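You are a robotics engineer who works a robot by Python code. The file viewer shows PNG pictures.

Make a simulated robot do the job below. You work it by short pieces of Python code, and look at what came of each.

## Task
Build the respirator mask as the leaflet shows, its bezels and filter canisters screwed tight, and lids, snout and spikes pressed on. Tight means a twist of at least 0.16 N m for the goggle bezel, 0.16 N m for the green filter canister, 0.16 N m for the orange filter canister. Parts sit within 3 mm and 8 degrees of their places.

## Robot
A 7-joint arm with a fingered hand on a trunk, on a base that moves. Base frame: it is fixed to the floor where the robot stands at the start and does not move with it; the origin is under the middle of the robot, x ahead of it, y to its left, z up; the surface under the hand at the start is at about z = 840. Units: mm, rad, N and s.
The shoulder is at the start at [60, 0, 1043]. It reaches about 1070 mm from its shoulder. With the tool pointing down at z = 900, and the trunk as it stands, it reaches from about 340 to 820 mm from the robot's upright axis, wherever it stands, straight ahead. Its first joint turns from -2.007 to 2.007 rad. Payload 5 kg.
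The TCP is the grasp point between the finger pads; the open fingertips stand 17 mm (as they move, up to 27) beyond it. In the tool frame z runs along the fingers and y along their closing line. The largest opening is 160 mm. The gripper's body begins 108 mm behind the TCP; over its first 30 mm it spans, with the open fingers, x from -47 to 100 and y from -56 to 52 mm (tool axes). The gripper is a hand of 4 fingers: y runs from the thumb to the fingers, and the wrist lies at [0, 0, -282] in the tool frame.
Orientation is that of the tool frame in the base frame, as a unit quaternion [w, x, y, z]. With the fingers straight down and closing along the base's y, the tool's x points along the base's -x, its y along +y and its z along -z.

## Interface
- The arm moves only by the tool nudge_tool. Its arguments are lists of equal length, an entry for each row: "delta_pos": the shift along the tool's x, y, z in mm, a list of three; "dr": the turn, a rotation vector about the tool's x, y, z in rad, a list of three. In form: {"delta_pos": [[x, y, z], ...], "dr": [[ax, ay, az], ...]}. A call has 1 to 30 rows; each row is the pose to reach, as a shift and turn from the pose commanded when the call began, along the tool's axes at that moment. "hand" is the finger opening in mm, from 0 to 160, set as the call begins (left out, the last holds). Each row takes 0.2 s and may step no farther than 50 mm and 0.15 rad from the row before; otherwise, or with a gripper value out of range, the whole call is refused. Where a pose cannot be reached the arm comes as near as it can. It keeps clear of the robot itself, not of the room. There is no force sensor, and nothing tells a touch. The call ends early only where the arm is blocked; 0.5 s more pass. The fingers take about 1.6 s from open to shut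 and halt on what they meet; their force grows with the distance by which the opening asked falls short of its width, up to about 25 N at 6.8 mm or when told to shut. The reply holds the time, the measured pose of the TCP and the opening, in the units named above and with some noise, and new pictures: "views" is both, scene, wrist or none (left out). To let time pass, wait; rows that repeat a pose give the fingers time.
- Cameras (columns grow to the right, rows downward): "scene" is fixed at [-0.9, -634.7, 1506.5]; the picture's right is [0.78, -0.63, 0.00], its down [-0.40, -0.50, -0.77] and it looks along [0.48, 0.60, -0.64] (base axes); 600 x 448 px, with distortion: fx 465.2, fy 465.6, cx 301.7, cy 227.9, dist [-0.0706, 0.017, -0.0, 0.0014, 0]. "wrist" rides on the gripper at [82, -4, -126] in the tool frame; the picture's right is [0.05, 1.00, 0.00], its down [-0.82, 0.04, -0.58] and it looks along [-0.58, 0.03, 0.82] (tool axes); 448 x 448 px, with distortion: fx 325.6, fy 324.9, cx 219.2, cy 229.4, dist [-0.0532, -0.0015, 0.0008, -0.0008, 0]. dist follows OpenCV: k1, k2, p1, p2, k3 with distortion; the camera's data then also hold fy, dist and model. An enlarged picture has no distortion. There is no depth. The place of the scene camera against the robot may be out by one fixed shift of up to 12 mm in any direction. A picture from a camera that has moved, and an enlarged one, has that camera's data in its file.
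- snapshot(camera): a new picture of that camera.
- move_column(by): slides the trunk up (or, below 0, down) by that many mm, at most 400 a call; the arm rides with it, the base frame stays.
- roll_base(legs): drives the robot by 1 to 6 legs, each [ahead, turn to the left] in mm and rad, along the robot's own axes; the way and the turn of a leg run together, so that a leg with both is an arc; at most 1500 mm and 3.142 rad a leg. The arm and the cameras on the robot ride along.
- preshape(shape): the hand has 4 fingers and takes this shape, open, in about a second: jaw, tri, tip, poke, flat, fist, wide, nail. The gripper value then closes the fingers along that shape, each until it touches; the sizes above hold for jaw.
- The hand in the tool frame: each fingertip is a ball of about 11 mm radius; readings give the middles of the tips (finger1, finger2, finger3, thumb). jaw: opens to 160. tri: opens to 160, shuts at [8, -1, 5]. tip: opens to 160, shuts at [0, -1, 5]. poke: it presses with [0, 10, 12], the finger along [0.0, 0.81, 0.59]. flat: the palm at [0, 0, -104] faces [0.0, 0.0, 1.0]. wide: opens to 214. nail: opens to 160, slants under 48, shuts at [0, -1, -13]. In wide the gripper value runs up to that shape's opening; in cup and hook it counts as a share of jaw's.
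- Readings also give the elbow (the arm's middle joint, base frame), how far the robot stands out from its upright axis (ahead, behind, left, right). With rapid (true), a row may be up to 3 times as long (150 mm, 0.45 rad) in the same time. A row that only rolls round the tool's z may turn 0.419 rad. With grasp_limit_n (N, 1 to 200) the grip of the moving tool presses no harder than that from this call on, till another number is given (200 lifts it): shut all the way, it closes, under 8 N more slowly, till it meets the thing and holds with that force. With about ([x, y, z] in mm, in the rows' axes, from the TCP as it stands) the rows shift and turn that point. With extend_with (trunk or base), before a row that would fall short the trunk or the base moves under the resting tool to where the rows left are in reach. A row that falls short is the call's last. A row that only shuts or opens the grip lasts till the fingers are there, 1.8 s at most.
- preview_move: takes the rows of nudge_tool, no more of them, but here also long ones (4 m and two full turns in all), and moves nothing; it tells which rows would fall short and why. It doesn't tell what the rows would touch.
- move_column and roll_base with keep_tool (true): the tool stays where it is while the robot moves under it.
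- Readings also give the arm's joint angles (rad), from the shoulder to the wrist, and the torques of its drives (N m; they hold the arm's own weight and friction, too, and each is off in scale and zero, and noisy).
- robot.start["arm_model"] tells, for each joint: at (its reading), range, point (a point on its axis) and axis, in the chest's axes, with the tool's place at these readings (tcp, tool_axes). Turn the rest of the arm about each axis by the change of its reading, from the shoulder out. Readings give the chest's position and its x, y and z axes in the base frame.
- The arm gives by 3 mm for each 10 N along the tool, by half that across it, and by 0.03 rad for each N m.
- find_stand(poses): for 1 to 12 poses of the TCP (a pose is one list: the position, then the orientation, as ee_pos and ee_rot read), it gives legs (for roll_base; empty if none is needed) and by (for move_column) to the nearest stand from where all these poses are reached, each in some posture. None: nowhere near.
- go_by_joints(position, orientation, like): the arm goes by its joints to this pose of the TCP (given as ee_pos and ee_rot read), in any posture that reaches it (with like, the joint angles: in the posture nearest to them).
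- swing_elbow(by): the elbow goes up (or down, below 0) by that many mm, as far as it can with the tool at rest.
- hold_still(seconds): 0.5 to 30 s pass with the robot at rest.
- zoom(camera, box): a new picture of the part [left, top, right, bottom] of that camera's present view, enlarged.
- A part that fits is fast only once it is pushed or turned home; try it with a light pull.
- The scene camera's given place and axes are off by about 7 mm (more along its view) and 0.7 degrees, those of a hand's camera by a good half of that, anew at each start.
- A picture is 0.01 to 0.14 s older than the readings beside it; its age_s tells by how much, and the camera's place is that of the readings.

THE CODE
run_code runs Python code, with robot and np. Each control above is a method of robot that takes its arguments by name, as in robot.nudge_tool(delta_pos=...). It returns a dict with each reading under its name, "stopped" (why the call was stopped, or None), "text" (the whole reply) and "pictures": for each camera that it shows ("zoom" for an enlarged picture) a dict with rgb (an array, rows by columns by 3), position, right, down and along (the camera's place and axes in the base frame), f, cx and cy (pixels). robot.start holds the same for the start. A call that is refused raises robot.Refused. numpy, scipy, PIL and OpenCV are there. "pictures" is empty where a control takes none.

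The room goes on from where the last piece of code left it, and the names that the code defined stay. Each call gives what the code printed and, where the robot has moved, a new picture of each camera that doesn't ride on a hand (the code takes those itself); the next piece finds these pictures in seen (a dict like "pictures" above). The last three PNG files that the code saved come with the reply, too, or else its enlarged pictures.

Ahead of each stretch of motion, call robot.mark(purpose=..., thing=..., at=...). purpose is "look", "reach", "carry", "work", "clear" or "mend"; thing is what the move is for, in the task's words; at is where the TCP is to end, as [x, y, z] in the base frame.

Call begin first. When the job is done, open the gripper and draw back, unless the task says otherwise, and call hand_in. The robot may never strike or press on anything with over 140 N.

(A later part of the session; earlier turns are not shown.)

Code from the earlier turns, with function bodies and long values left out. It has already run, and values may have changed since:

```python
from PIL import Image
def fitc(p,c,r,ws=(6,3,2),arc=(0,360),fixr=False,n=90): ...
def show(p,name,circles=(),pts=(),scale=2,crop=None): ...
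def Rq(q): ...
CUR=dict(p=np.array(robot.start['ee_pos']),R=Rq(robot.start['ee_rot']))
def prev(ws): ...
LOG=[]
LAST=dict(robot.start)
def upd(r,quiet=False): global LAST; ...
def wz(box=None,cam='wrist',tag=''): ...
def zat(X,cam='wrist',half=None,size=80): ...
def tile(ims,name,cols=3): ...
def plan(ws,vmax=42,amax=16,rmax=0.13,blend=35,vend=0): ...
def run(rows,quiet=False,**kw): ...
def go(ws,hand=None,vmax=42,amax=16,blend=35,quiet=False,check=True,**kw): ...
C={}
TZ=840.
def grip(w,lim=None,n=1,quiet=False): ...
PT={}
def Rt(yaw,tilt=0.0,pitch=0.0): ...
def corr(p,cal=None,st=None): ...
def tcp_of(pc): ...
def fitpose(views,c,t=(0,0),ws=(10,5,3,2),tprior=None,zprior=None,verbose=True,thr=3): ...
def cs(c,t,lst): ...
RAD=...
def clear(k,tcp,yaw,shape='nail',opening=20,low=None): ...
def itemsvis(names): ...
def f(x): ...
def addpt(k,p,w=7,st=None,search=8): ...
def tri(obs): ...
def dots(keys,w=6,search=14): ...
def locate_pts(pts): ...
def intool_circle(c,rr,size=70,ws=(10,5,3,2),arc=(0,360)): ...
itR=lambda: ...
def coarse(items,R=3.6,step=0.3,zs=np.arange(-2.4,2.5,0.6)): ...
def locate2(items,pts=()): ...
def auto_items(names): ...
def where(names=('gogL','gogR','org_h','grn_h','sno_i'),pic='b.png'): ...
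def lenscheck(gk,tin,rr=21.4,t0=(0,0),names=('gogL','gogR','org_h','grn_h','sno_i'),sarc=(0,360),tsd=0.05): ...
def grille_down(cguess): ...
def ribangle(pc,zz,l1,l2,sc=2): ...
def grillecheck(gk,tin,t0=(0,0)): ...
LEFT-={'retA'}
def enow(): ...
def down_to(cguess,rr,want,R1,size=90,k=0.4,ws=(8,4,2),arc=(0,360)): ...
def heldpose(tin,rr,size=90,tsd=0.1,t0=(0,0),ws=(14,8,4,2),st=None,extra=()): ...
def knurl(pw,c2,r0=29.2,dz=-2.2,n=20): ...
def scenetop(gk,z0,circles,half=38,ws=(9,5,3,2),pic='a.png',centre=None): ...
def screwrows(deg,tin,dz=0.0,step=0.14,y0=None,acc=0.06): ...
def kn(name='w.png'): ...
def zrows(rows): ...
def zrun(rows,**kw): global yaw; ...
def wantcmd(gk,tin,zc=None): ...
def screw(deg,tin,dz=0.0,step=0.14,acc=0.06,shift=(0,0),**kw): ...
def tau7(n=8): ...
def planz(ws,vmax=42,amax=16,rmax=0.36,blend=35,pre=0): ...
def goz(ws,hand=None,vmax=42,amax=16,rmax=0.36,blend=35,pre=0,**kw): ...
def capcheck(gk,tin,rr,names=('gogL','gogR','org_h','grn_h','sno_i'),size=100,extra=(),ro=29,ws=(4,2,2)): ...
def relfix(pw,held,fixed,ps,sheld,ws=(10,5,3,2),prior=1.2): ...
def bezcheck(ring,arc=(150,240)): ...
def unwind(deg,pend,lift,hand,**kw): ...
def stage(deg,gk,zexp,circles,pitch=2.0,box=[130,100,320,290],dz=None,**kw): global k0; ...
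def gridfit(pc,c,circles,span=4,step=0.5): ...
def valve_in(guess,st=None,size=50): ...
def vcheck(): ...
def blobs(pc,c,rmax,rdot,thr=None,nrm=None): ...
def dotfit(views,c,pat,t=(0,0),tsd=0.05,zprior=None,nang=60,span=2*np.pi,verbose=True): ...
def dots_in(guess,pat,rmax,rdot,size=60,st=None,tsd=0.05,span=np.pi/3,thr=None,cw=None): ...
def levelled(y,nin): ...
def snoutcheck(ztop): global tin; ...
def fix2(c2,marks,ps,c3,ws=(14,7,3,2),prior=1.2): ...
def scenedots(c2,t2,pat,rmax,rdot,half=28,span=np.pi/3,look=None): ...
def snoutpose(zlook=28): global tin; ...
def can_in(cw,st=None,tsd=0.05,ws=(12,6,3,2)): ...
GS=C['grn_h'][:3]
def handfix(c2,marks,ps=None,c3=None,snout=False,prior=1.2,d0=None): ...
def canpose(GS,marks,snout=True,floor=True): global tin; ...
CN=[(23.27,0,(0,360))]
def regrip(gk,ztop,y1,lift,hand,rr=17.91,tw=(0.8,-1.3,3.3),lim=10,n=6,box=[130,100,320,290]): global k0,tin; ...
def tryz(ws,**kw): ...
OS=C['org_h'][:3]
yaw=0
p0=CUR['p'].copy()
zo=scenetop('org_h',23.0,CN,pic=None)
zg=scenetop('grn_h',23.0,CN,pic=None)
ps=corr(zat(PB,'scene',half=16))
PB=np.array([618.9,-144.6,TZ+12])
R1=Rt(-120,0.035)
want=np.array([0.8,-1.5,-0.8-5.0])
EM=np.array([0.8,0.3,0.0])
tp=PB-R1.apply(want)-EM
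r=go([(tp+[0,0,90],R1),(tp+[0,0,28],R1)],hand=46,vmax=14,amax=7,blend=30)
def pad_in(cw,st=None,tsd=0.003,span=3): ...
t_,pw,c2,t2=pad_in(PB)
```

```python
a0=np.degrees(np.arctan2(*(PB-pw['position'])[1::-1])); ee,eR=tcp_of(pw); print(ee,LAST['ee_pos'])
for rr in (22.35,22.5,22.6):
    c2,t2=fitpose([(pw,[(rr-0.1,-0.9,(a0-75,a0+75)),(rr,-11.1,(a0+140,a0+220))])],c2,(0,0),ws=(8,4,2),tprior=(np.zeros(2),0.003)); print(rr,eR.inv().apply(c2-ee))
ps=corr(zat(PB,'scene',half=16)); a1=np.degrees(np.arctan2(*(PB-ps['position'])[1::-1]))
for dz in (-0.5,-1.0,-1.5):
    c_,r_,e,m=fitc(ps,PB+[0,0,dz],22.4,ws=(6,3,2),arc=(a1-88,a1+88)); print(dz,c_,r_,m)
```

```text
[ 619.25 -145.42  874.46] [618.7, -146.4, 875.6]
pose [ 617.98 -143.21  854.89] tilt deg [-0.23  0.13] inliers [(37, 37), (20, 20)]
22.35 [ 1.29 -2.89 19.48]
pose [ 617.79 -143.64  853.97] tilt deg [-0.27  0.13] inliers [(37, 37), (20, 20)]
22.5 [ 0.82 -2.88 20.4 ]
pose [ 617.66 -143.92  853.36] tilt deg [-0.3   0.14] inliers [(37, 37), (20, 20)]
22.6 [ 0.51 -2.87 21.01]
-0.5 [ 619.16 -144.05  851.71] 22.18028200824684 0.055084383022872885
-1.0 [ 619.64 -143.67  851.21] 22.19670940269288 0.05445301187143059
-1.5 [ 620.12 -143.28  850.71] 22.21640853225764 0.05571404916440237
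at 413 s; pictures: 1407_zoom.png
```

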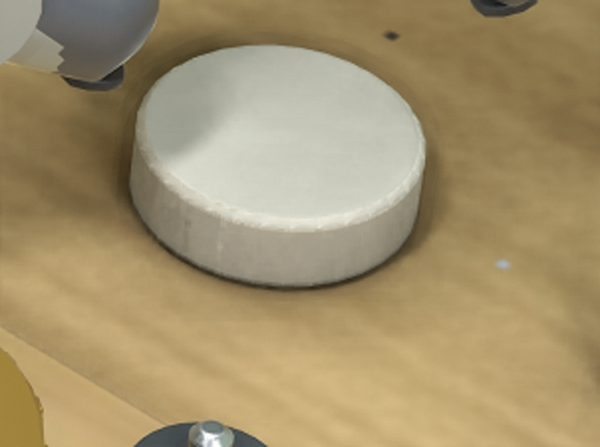

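```python
t_=np.array([0.3,-2.87,21.5]); d=eR.apply(t_-want); d[2]=847.0-875.0; print(d); p0=CUR['p'].copy()
r=go([(p0+[d[0],d[1],0.45*d[2]],R1),(p0+d,R1)],vmax=9,amax=5,blend=4)
def pad_in(cw,st=None,tsd=0.003,span=3,rr=22.5,h=12.5):
    pw=corr(zat(cw-[0,0,3],size=72),st=st); ee,eR=tcp_of(pw); ee=ee+(0 if st is None else st[3:])
    a0=np.degrees(np.arctan2(*(cw-pw['position'])[1::-1]))
    c0=gridfit(pw,cw,[(rr,-1.1)],span=span,step=0.5)
    c2,t2=fitpose([(pw,[(rr,-1.1,(a0-55,a0+55)),(rr,-h+1.1,(a0+130,a0+230))])],c0,(0,0),ws=(8,4,2),tprior=(np.zeros(2),tsd))
    t=eR.inv().apply(c2-ee); print('in tool',t,'ee',ee); return t,pw,c2,t2
t_,pw,c2,t2=pad_in(PB); ps=corr(zat(PB,'scene',half=22))
tile([show(pw,None,cs(c2,t2,[(22.5,-1.1),(22.5,-11.4)])),show(ps,None,[],crop=(75,0,525,447))],'a.png',2)
```

```text
[ -0.6   -0.25 -28.  ]
t 414.9 stop None pos [620.5, -147.7, 846.9] err [ 1.93 -1.01  0.43] rot(mrad) [ 5.25 -4.47  0.14] grip 47.0
   tips [[30.5, 124.1, -13.7], [-0.7, 31.7, -11.8], [-29.9, 123.1, -13.6], [0.2, -36.2, -14.7]] 
   q [-0.284, 0.869, -0.819, 1.452, 0.33, 1.272, -0.492] tau [-0.2, -24.91, -8.75, -8.69, 0.31, 0.22, -0.27]
pose [ 617.69 -143.31  854.04] tilt deg [-0.22  0.19] inliers [(27, 27), (25, 25)]
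in tool [ 2.18 -2.23 -8.09] ee [ 618.8  -146.39  846.01]
at 415 s; pictures: scene, a.png
```

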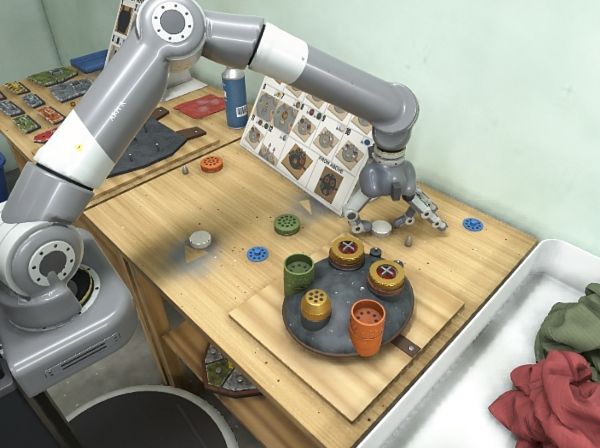

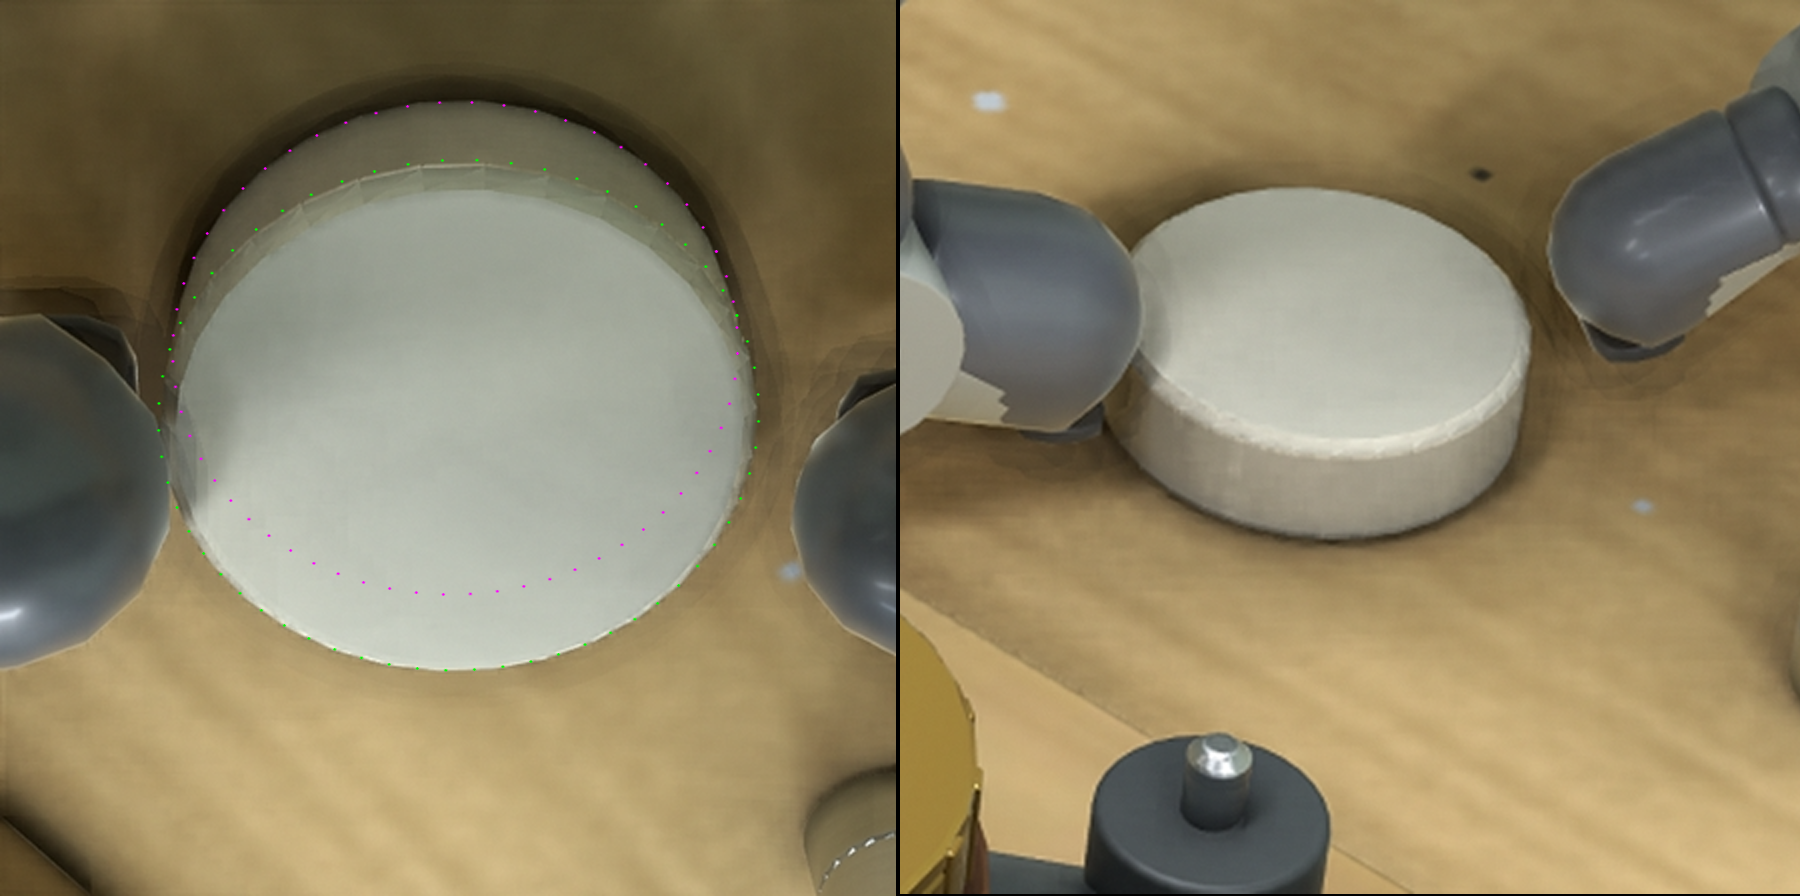

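```python
ee,eR=tcp_of(pw); a0=np.degrees(np.arctan2(*(c2-pw['position'])[1::-1]))
for rr in (22.2,22.4):
    c4,t4=fitpose([(pw,[(rr,-1.1,(a0-100,a0+100)),(rr-1.1,0,(a0+130,a0+230))])],c2-[0,0,0.5],(0,0),ws=(5,3,2),tprior=(np.zeros(2),0.003),thr=1.5); print(rr,eR.inv().apply(c4-ee))
    for dz in (-10.4,-11.4,-12.4):
        c_,r_,e,m=fitc(pw,c4+[0,0,dz],rr,ws=(10,4,2),arc=(a0+130,a0+230),fixr=True); print('  ',dz,c_-c4)
nl=[ee+eR.apply([0.8,y_,-0.8]) for y_ in (-29.5,26.5)]
tile([show(pw,None,cs(c4,t4,[(22.4,-1.1),(21.3,0)]),nl),show(ps,None,[(PB,21.3),(PB-[0,0,11],22.4)],nl,crop=(75,0,525,447))],'a.png',2)
```

```text
pose [ 617.57 -143.48  854.25] tilt deg [-0.05  0.17] inliers [(49, 49), (25, 25)]
22.2 [ 1.97 -2.25 -8.31]
   -10.4 [  0.47   0.89 -10.4 ]
   -11.4 [  0.3    0.53 -11.4 ]
   -12.4 [  0.14   0.18 -12.4 ]
pose [ 617.28 -144.1   853.2 ] tilt deg [-0.04  0.16] inliers [(49, 49), (25, 25)]
22.4 [ 1.28 -2.22 -7.26]
   -10.4 [  0.49   0.94 -10.4 ]
   -11.4 [  0.33   0.58 -11.4 ]
   -12.4 [  0.17   0.23 -12.4 ]
at 415 s; pictures: a.png
```

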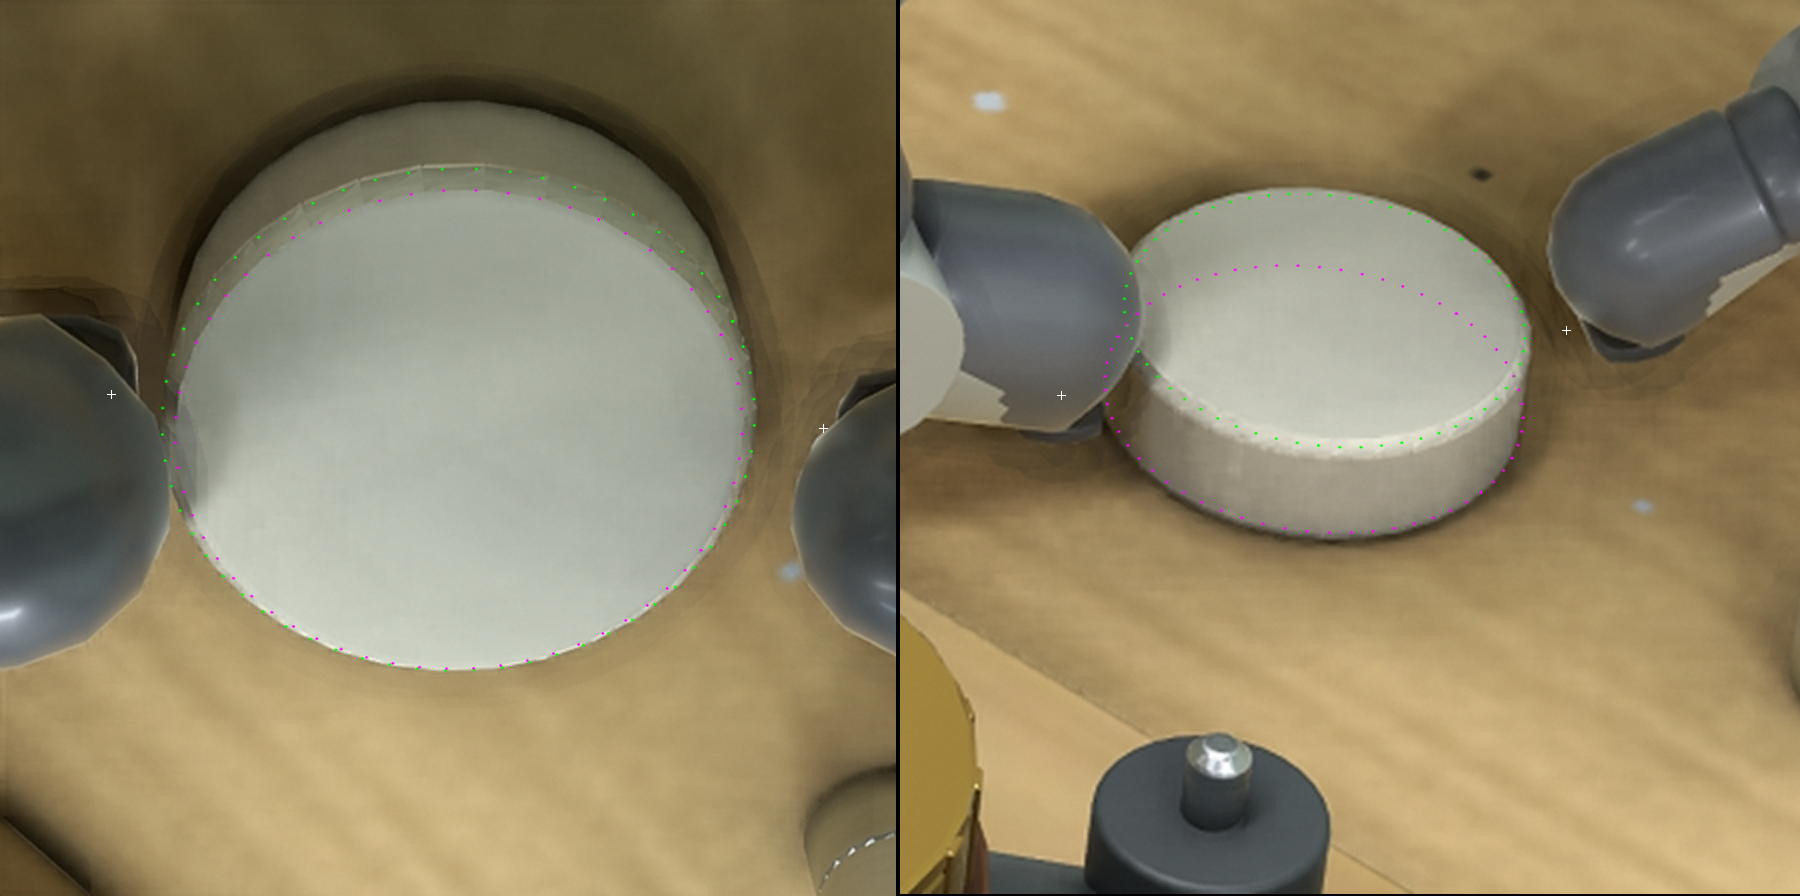

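```python
p0=CUR['p']+R1.apply([0.8,-0.5,0])+[0,0,2.6]
r=run([(p0,R1)])
def pad_in(cw,st=None,tsd=0.003,span=3,rr=22.3,h=14.1):
    pw=corr(zat(cw-[0,0,3],size=72),st=st); ee,eR=tcp_of(pw); ee=ee+(0 if st is None else st[3:])
    a0=np.degrees(np.arctan2(*(cw-pw['position'])[1::-1]))
    c0=gridfit(pw,cw,[(rr,-1.1)],span=span,step=0.5)
    c2,t2=fitpose([(pw,[(rr,-1.1,(a0-55,a0+55)),(rr,-h+1.1,(a0+130,a0+230))])],c0,(0,0),ws=(8,4,2),tprior=(np.zeros(2),tsd))
    t=eR.inv().apply(c2-ee); print('in tool',t,'ee',ee); return t,pw,c2,t2
PB=np.array([617.6,-143.6,TZ+14]); t_,pw,c2,t2=pad_in(PB)
if -7.0<t_[2]<-4.6:
    r=grip(0,5,n=6)
    robot.mark(purpose='carry',thing='white filter pad',at=[365,-346,948])
    p0=CUR['p'].copy(); r=run([(p0+[0,0,d],R1) for d in (4,10,18,28)])
    ee,eR=tcp_of(corr(wz())); t_,pw,c2,t2=pad_in(ee+eR.apply(t_),tsd=0.03)
ps=corr(zat(c2,'scene',half=22))
tile([show(pw,None,cs(c2,t2,[(22.3,-1.1),(22.3,-13)])),show(ps,None,cs(c2,t2,[(21.2,0),(22.3,-13)]),crop=(75,0,525,447))],'a.png',2)
```

```text
t 415.6 stop None pos [619.1, -146.7, 848.0] err [ 0.56 -0.95 -1.05] rot(mrad) [2.25 0.72 0.05] grip 47.0
   tips [[30.5, 124.1, -13.7], [-0.7, 31.7, -11.8], [-29.9, 123.1, -13.6], [0.2, -36.2, -14.7]] 
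   q [-0.29, 0.866, -0.822, 1.45, 0.321, 1.276, -0.487] tau [0.21, -25.1, -10.02, -10.25, 0.05, 0.14, -0.05]
pose [ 618.72 -143.67  853.85] tilt deg [0.03 0.07] inliers [(27, 27), (25, 25)]
in tool [ 0.62 -1.4  -5.53] ee [ 619.78 -144.99  848.37]
t 417.6 stop None pos [617.9, -147.2, 849.5] err [-0.64 -1.45  0.45] rot(mrad) [-0.48  1.46  0.01] grip 33.2
   tips [[30.0, 104.7, 0.5], [-0.2, 27.4, -12.0], [-30.3, 100.4, 1.0], [0.2, -30.7, -12.9]] 
   q [-0.29, 0.867, -0.822, 1.449, 0.318, 1.279, -0.485] tau [-0.46, -25.08, -9.03, -9.15, 0.05, -0.04, -0.2]
t 418.8 stop None pos [617.9, -146.1, 877.4] err [-0.64 -0.35  0.35] rot(mrad) [-0.48  1.46  0.01] grip 32.7
   tips [[29.8, 100.0, 2.2], [-0.2, 27.4, -12.0], [-30.0, 100.6, 1.9], [0.2, -30.7, -12.9]] 
   q [-0.297, 0.833, -0.836, 1.429, 0.271, 1.33, -0.483] tau [0.56, -26.2, -9.61, -9.81, 0.06, 0.12, -0.26]
pose [ 618.4  -144.42  881.29] tilt deg [0.07 0.06] inliers [(27, 27), (25, 25)]
in tool [ 1.17 -1.09 -4.89] ee [ 618.9  -146.07  876.44]
at 419 s; pictures: scene, a.png
```

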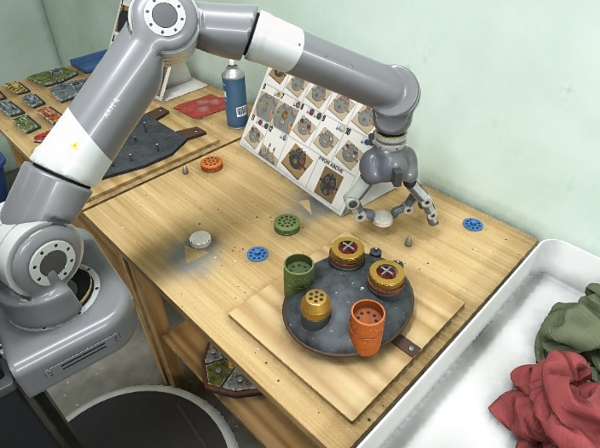

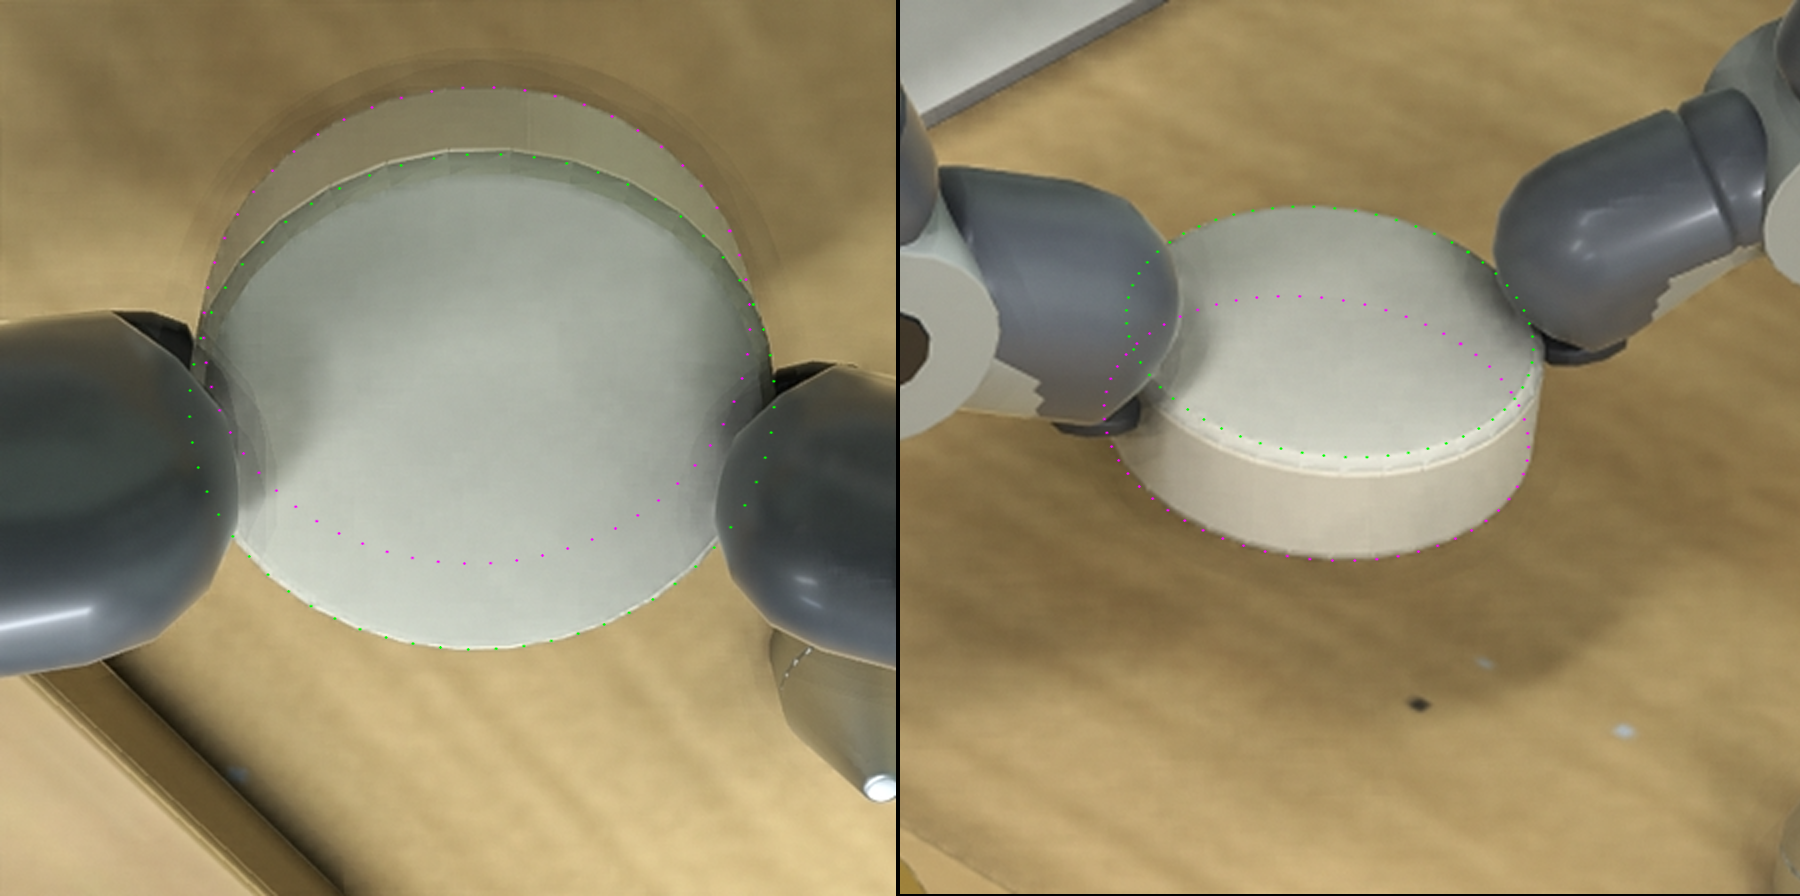

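```python
LEFT.discard('padB'); tin=t_.copy(); KO=C['canO'][:3]; KG=C['canG'][:3]; EM=np.array([0.5,0.8,0.3])
hov=KO+[0,0,18]-R1.apply(tin)-EM
r=go([(np.array([600,-165,978.]),R1),(hov+[28,20,30],R1),(hov+[0,0,14],R1),(hov,R1)],vmax=32,amax=8,blend=45)
def padpose(K,key,snout=False,marks=()):
    global tin
    ee,eR=tcp_of(corr(wz())); t_,pw,c2,t2=pad_in(ee+eR.apply(tin),tsd=0.02,span=1); ee,eR=tcp_of(pw); tin=t_
    a0=np.degrees(np.arctan2(*(c2-pw['position'])[1::-1]))
    ps=corr(zat(K+[0,0,5],'scene',half=28)); a1=np.degrees(np.arctan2(*(c2-ps['position'])[1::-1]))
    c3=gridfit(ps,c2+[0,0,-0.9],[(22.2,0)],span=2.5,step=0.25); c3,_,e,m=fitc(ps,c3,22.2,ws=(4,2),fixr=True,arc=(a1-60,a1+60)); c3=c3+[0,0,0.9]
    C['_o']=np.r_[K,23.27]
    d=handfix(c2,[('_o',(a0+125,a0+235))]+list(marks),ps,c3,snout); top=c2+d; print('top',top-K,'tcp-cmd',ee+d-CUR['p'])
    pz=corr(zat(c2-[0,0,10],size=90))
    tile([show(pz,None,cs(c2,t2,[(22.3,-1.1),(22.3,-13)])+[(K-d,23.27)]),show(ps,None,cs(top,t2,[(21.2,0),(22.3,-13)])+[(K,23.27)],crop=(75,0,525,447))],'a.png',2)
    return top,t2,ee+d
pw=wz(); Image.fromarray(pw['rgb']).resize((896,896),Image.LANCZOS).save('w.png')
top,t2,ee=padpose(KO,'canO')
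```

```text
t 422.7 stop None pos [364.1, -348.5, 958.9] err [-0.65  0.08 -0.25] rot(mrad) [-0.48  1.46  0.01] grip 32.9
   tips [[29.8, 100.0, 2.2], [-0.2, 27.4, -12.0], [-30.0, 100.6, 1.9], [0.2, -30.7, -12.9]] 
   q [-0.056, 0.429, -1.011, 1.838, 0.077, 1.262, -0.941] tau [-0.99, -15.44, -6.33, -10.78, 0.12, 0.04, -0.18]
pose [ 364.37 -345.35  963.89] tilt deg [-0.52  0.02] inliers [(27, 27), (25, 25)]
in tool [ 1.34 -1.12 -4.93] ee [ 364.82 -347.16  959.  ]
hand shift [ 1.29  0.59 -3.13] inliers [(23, 26)] scene miss 0.86
top [ 0.91  1.38 14.46] tcp-cmd [ 1.36  2.02 -3.28]
at 423 s; pictures: scene, w.png, a.png
```

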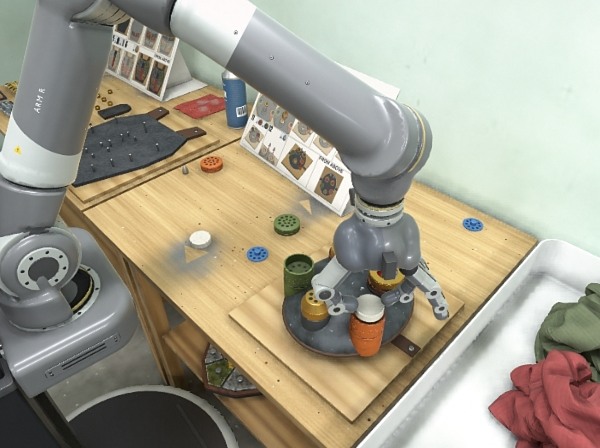

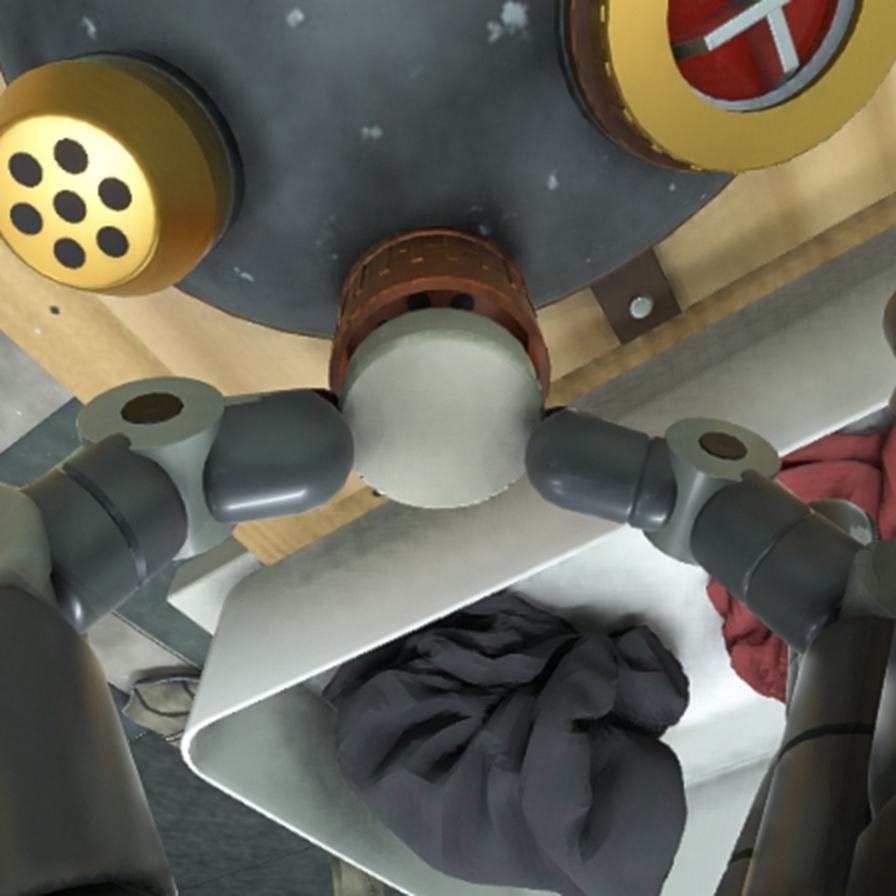

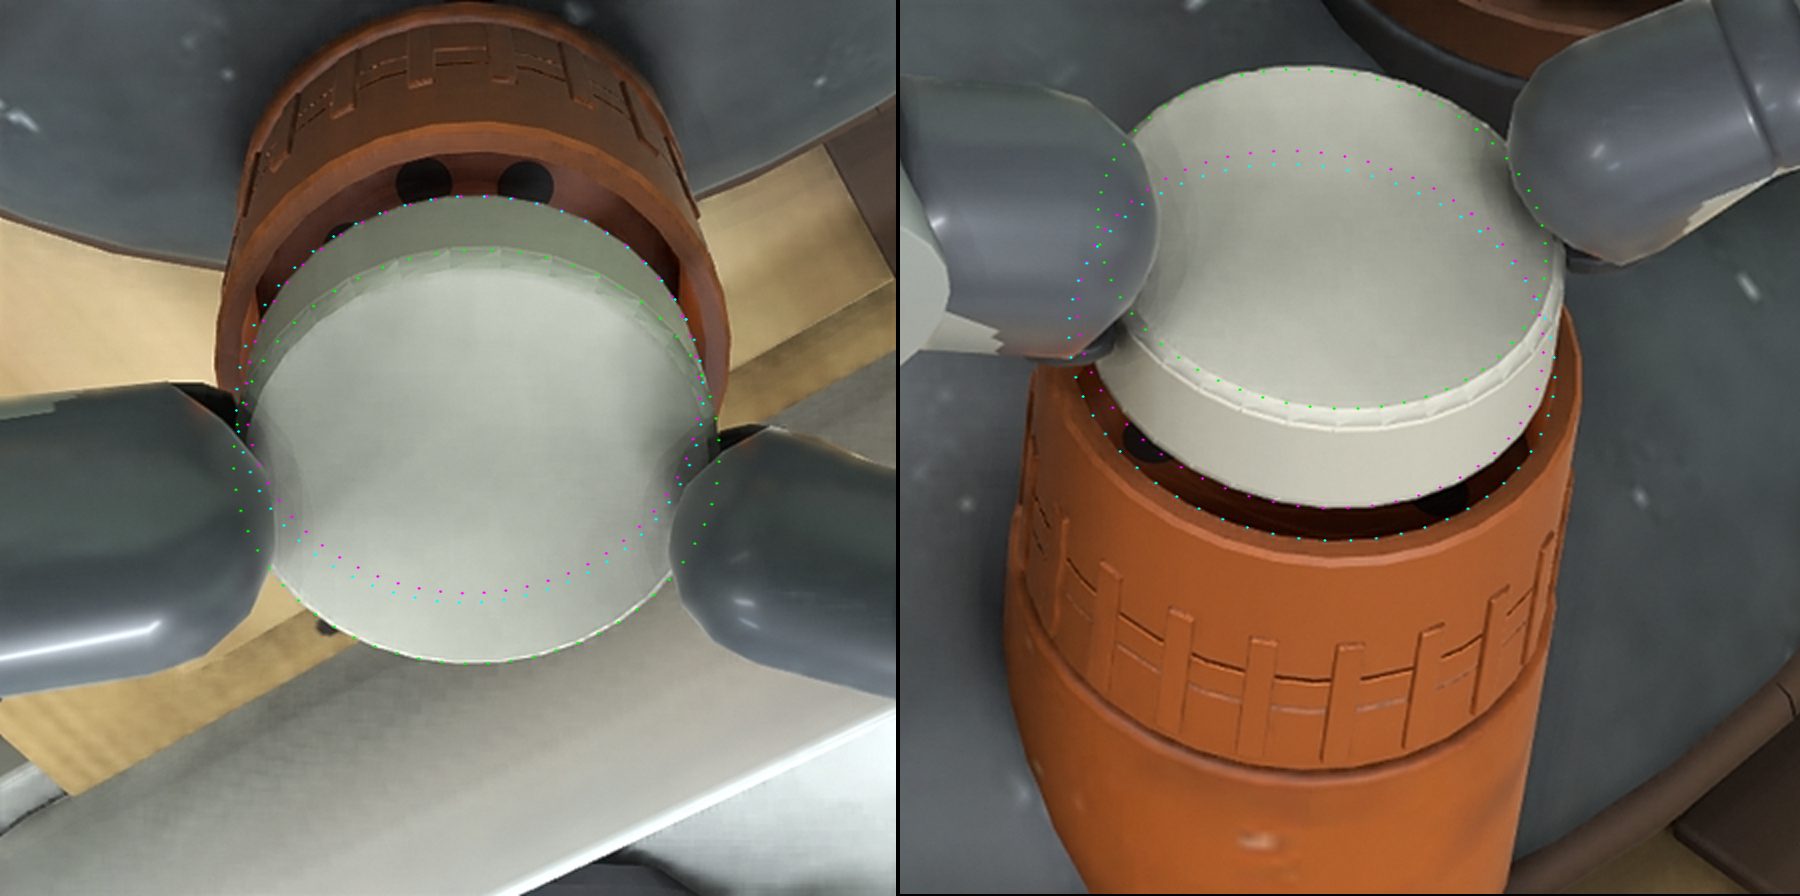

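```python
top,t2,ee=padpose(KO,'canO',snout=True)
```

```text
pose [ 364.35 -345.34  963.88] tilt deg [-0.53  0.01] inliers [(27, 27), (25, 25)]
in tool [ 1.34 -1.14 -4.92] ee [ 364.82 -347.16  959.  ]
snout dots 8 alone [-0.92 -1.63 -1.04]
hand shift [-0.38 -1.8   0.13] inliers [(25, 25)] scene miss 0.11
top [-0.79 -0.99 17.71] tcp-cmd [-0.32 -0.37 -0.02]
at 423 s; pictures: a.png
```

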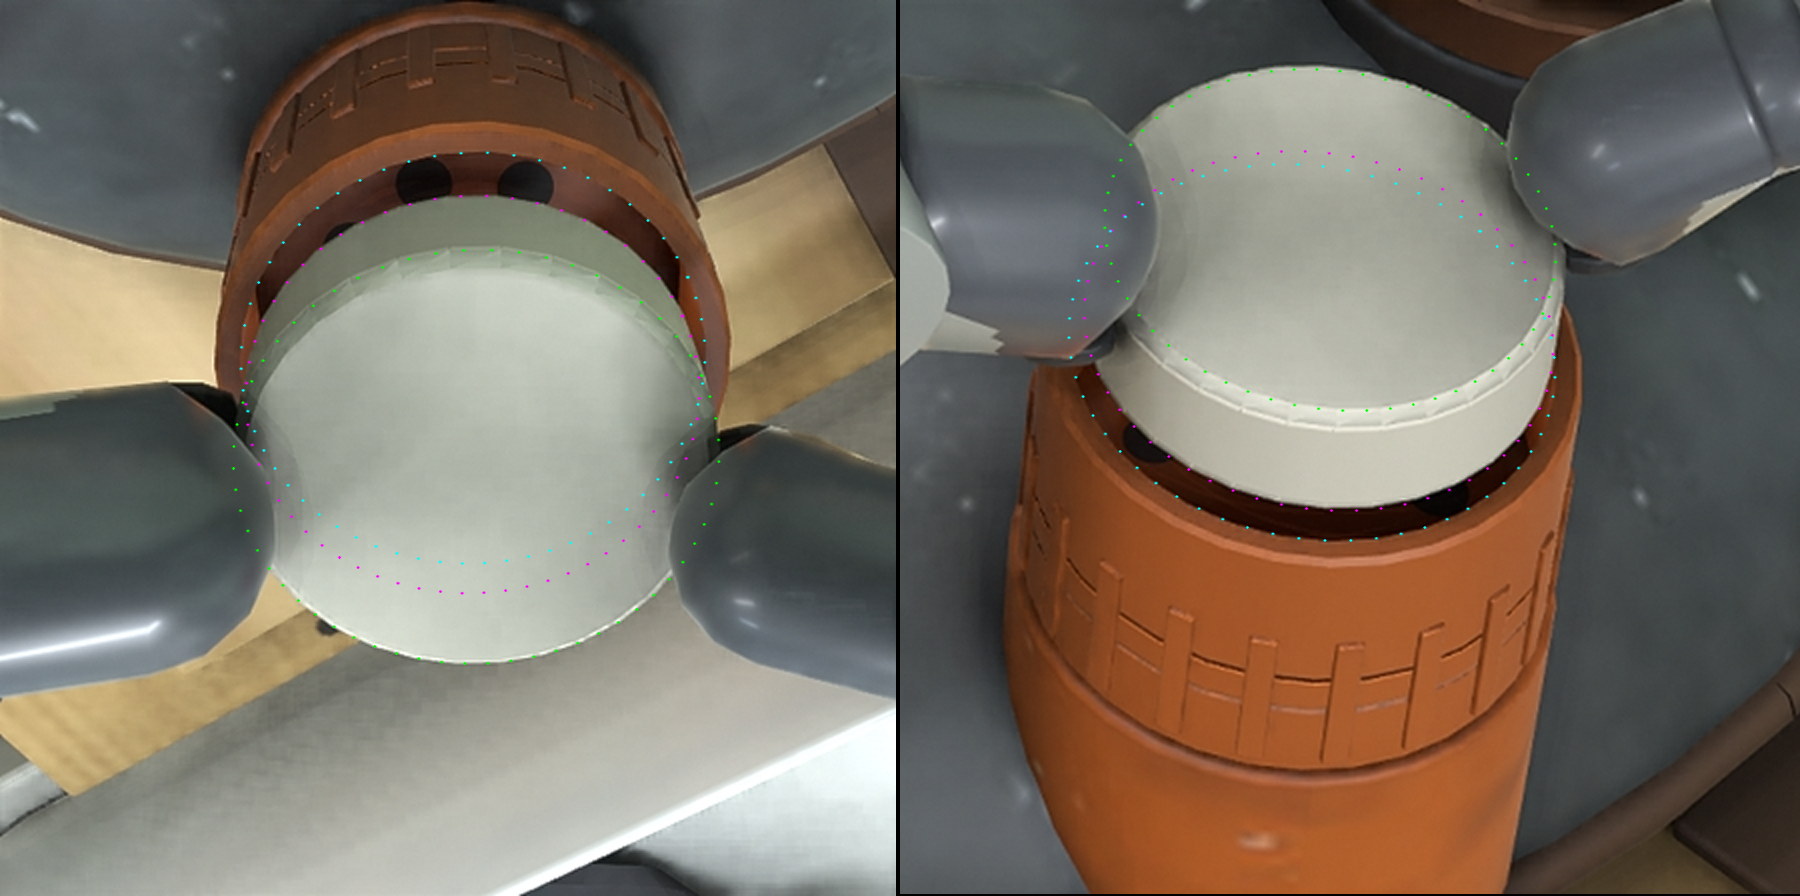

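```python
p0=CUR['p'].copy(); sh=np.array([0.7,0.9,0])
r=run([(p0+sh+[0,0,-z_],R1) for z_ in (0.8,2.8,5.5,8.5,10.5,11.3)])
ps=corr(zat(KO+[0,0,3],'scene',half=28)); ee,eR=tcp_of(corr(wz())); t_,pw,c2,t2=pad_in(ee+eR.apply(tin),tsd=0.02,span=1,h=7.4); print(c2-KO)
tile([show(pw,None,cs(c2,t2,[(22.3,-1.1)])),show(ps,None,[(KO+[0,0,6.4],21.2)],crop=(75,0,525,447))],'a.png',2)
```

```text
t 424.2 stop None pos [366.1, -347.7, 948.4] err [ 0.65 -0.02  0.55] rot(mrad) [-0.48  1.46  0.01] grip 32.9
   tips [[29.8, 100.0, 2.2], [-0.2, 26.1, -11.3], [-30.0, 100.6, 1.9], [0.2, -30.7, -12.9]] 
   q [-0.051, 0.442, -1.0, 1.852, 0.103, 1.234, -0.939] tau [0.4, -15.7, -6.26, -10.57, 0.16, 0.08, -0.17]
pose [ 364.9  -345.08  952.21] tilt deg [-0.34 -0.2 ] inliers [(27, 27), (25, 25)]
in tool [ 0.87 -1.26 -4.42] ee [ 365.68 -346.54  947.83]
[0.14 1.06 5.91]
at 424 s; pictures: scene, a.png
```

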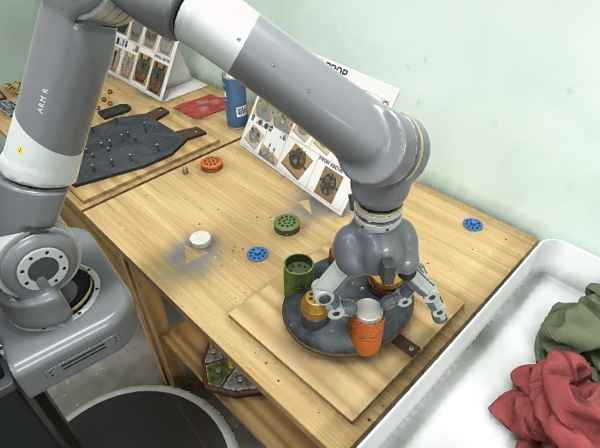

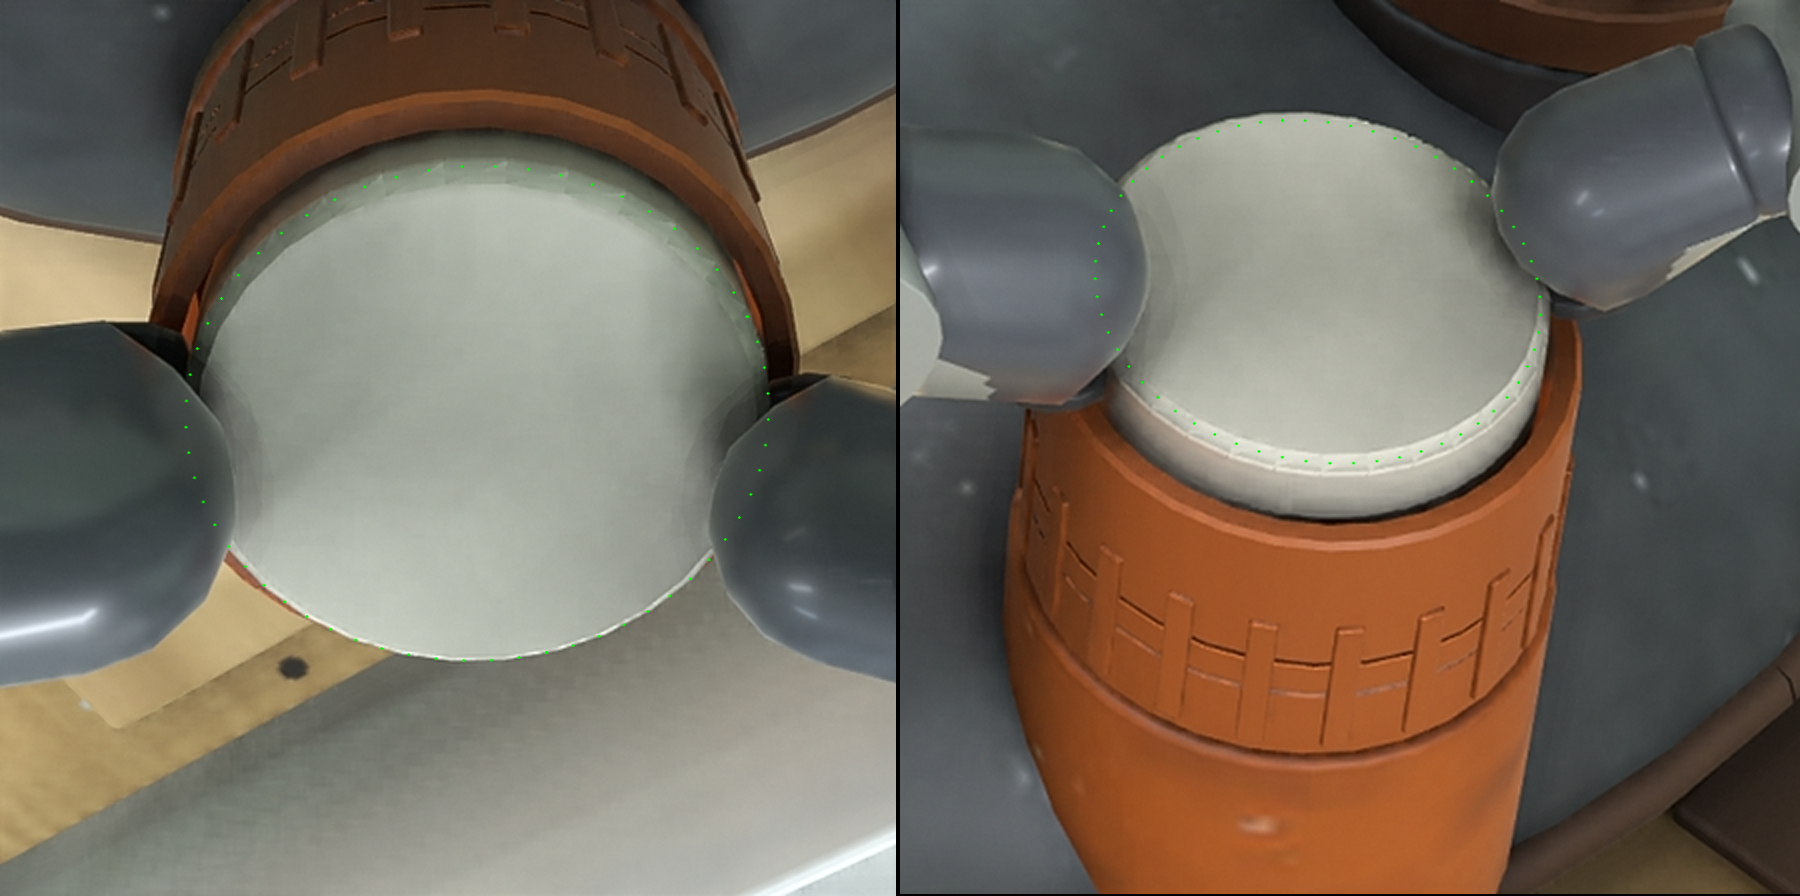

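```python
robot.mark(purpose='clear',thing='white filter pad',at=[365,-340,990])
r=grip(46,n=3)
ps=corr(zat(KO,'scene',half=28)); pw=corr(zat(KO,size=80))
tile([show(pw,None,[(KO-[0,0,3.4],21.2)]),show(ps,None,[(KO-[0,0,3.4],21.2)],crop=(75,0,525,447))],'a.png',2)
PA=np.array([293.9,71.2,TZ+14]); R2=Rt(0,0.035); want=np.array([0.8,-1.3,-5.7]); tp=PA-R2.apply(want)-EM
p0=CUR['p'].copy(); ws=[(p0+[0,0,50],Rt(-117,0.035)),(np.array([335,-60,985.]),Rt(-20,0.035)),(tp+[0,-5,70],R2),(tp+[0,0,27],R2)]
print(prev(plan(ws,46,16)+[(tp,R2)])['text'])
```

```text
t 425.6 stop None pos [365.9, -347.8, 948.4] err [ 0.45 -0.12  0.55] rot(mrad) [-0.48  1.46  0.01] grip 47.5
   tips [[30.4, 122.8, -14.2], [0.0, 34.0, -11.6], [-30.1, 123.4, -13.6], [-0.4, -37.1, -12.9]] 
   q [-0.051, 0.442, -1.0, 1.852, 0.101, 1.234, -0.939] tau [-0.46, -14.93, -6.08, -11.14, 0.09, 0.09, -0.19]
every row is in reach
fingertips at the last pose, as now bent (base frame): [[264.0, 195.0, 867.0], [294.0, 105.0, 860.0], [324.0, 194.0, 866.0], [294.0, 35.0, 860.0]]
at 426 s; pictures: scene, a.png
```

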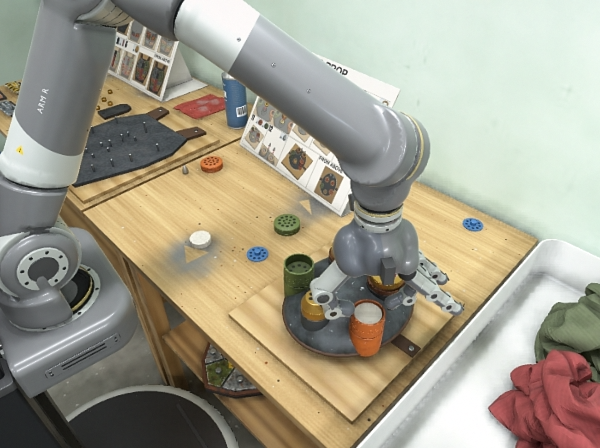

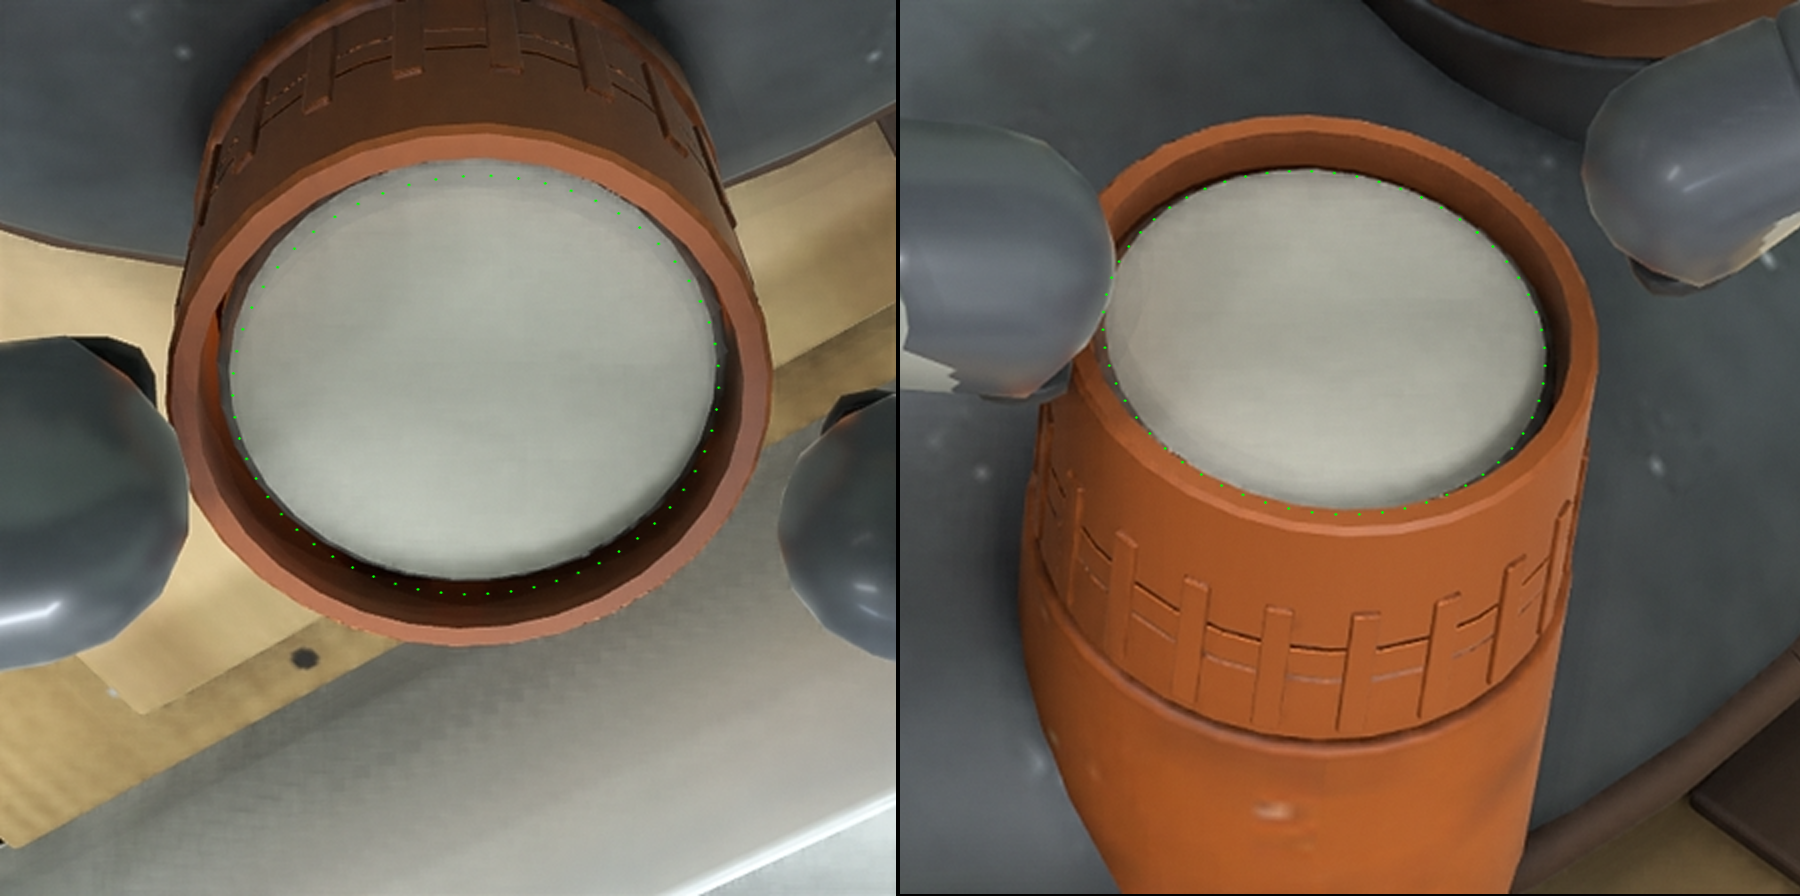

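```python
robot.mark(purpose='reach',thing='white filter pad',at=[float(v) for v in tp])
r=go(ws,vmax=46); R1=R2; yaw=0; print(r['elbow'])
t_,pw,c2,t2=pad_in(PA); show(pw,'a.png',cs(c2,t2,[(22.3,-1.1),(22.3,-13)]))
```

```text
t 430.3 stop None pos [291.5, 73.5, 875.6] err [-2.7   1.6   0.34] rot(mrad) [-1.   -2.03  1.96] grip 47.5
   tips [[29.9, 124.2, -14.9], [0.0, 34.0, -11.6], [-30.6, 121.5, -11.9], [-0.4, -37.1, -12.9]] 
   q [-0.75, -0.063, -0.525, 2.492, -0.213, 0.808, -1.557] tau [0.48, -7.22, -0.23, -8.62, 0.18, 0.13, -0.19]
[14.9, -8.9, 1431.9]
pose [293.62  71.03 853.64] tilt deg [-0.06  0.08] inliers [(27, 27), (25, 25)]
in tool [-0.72 -3.69 21.7 ] ee [292.85  74.05 875.45]
at 430 s; pictures: scene, a.png
```

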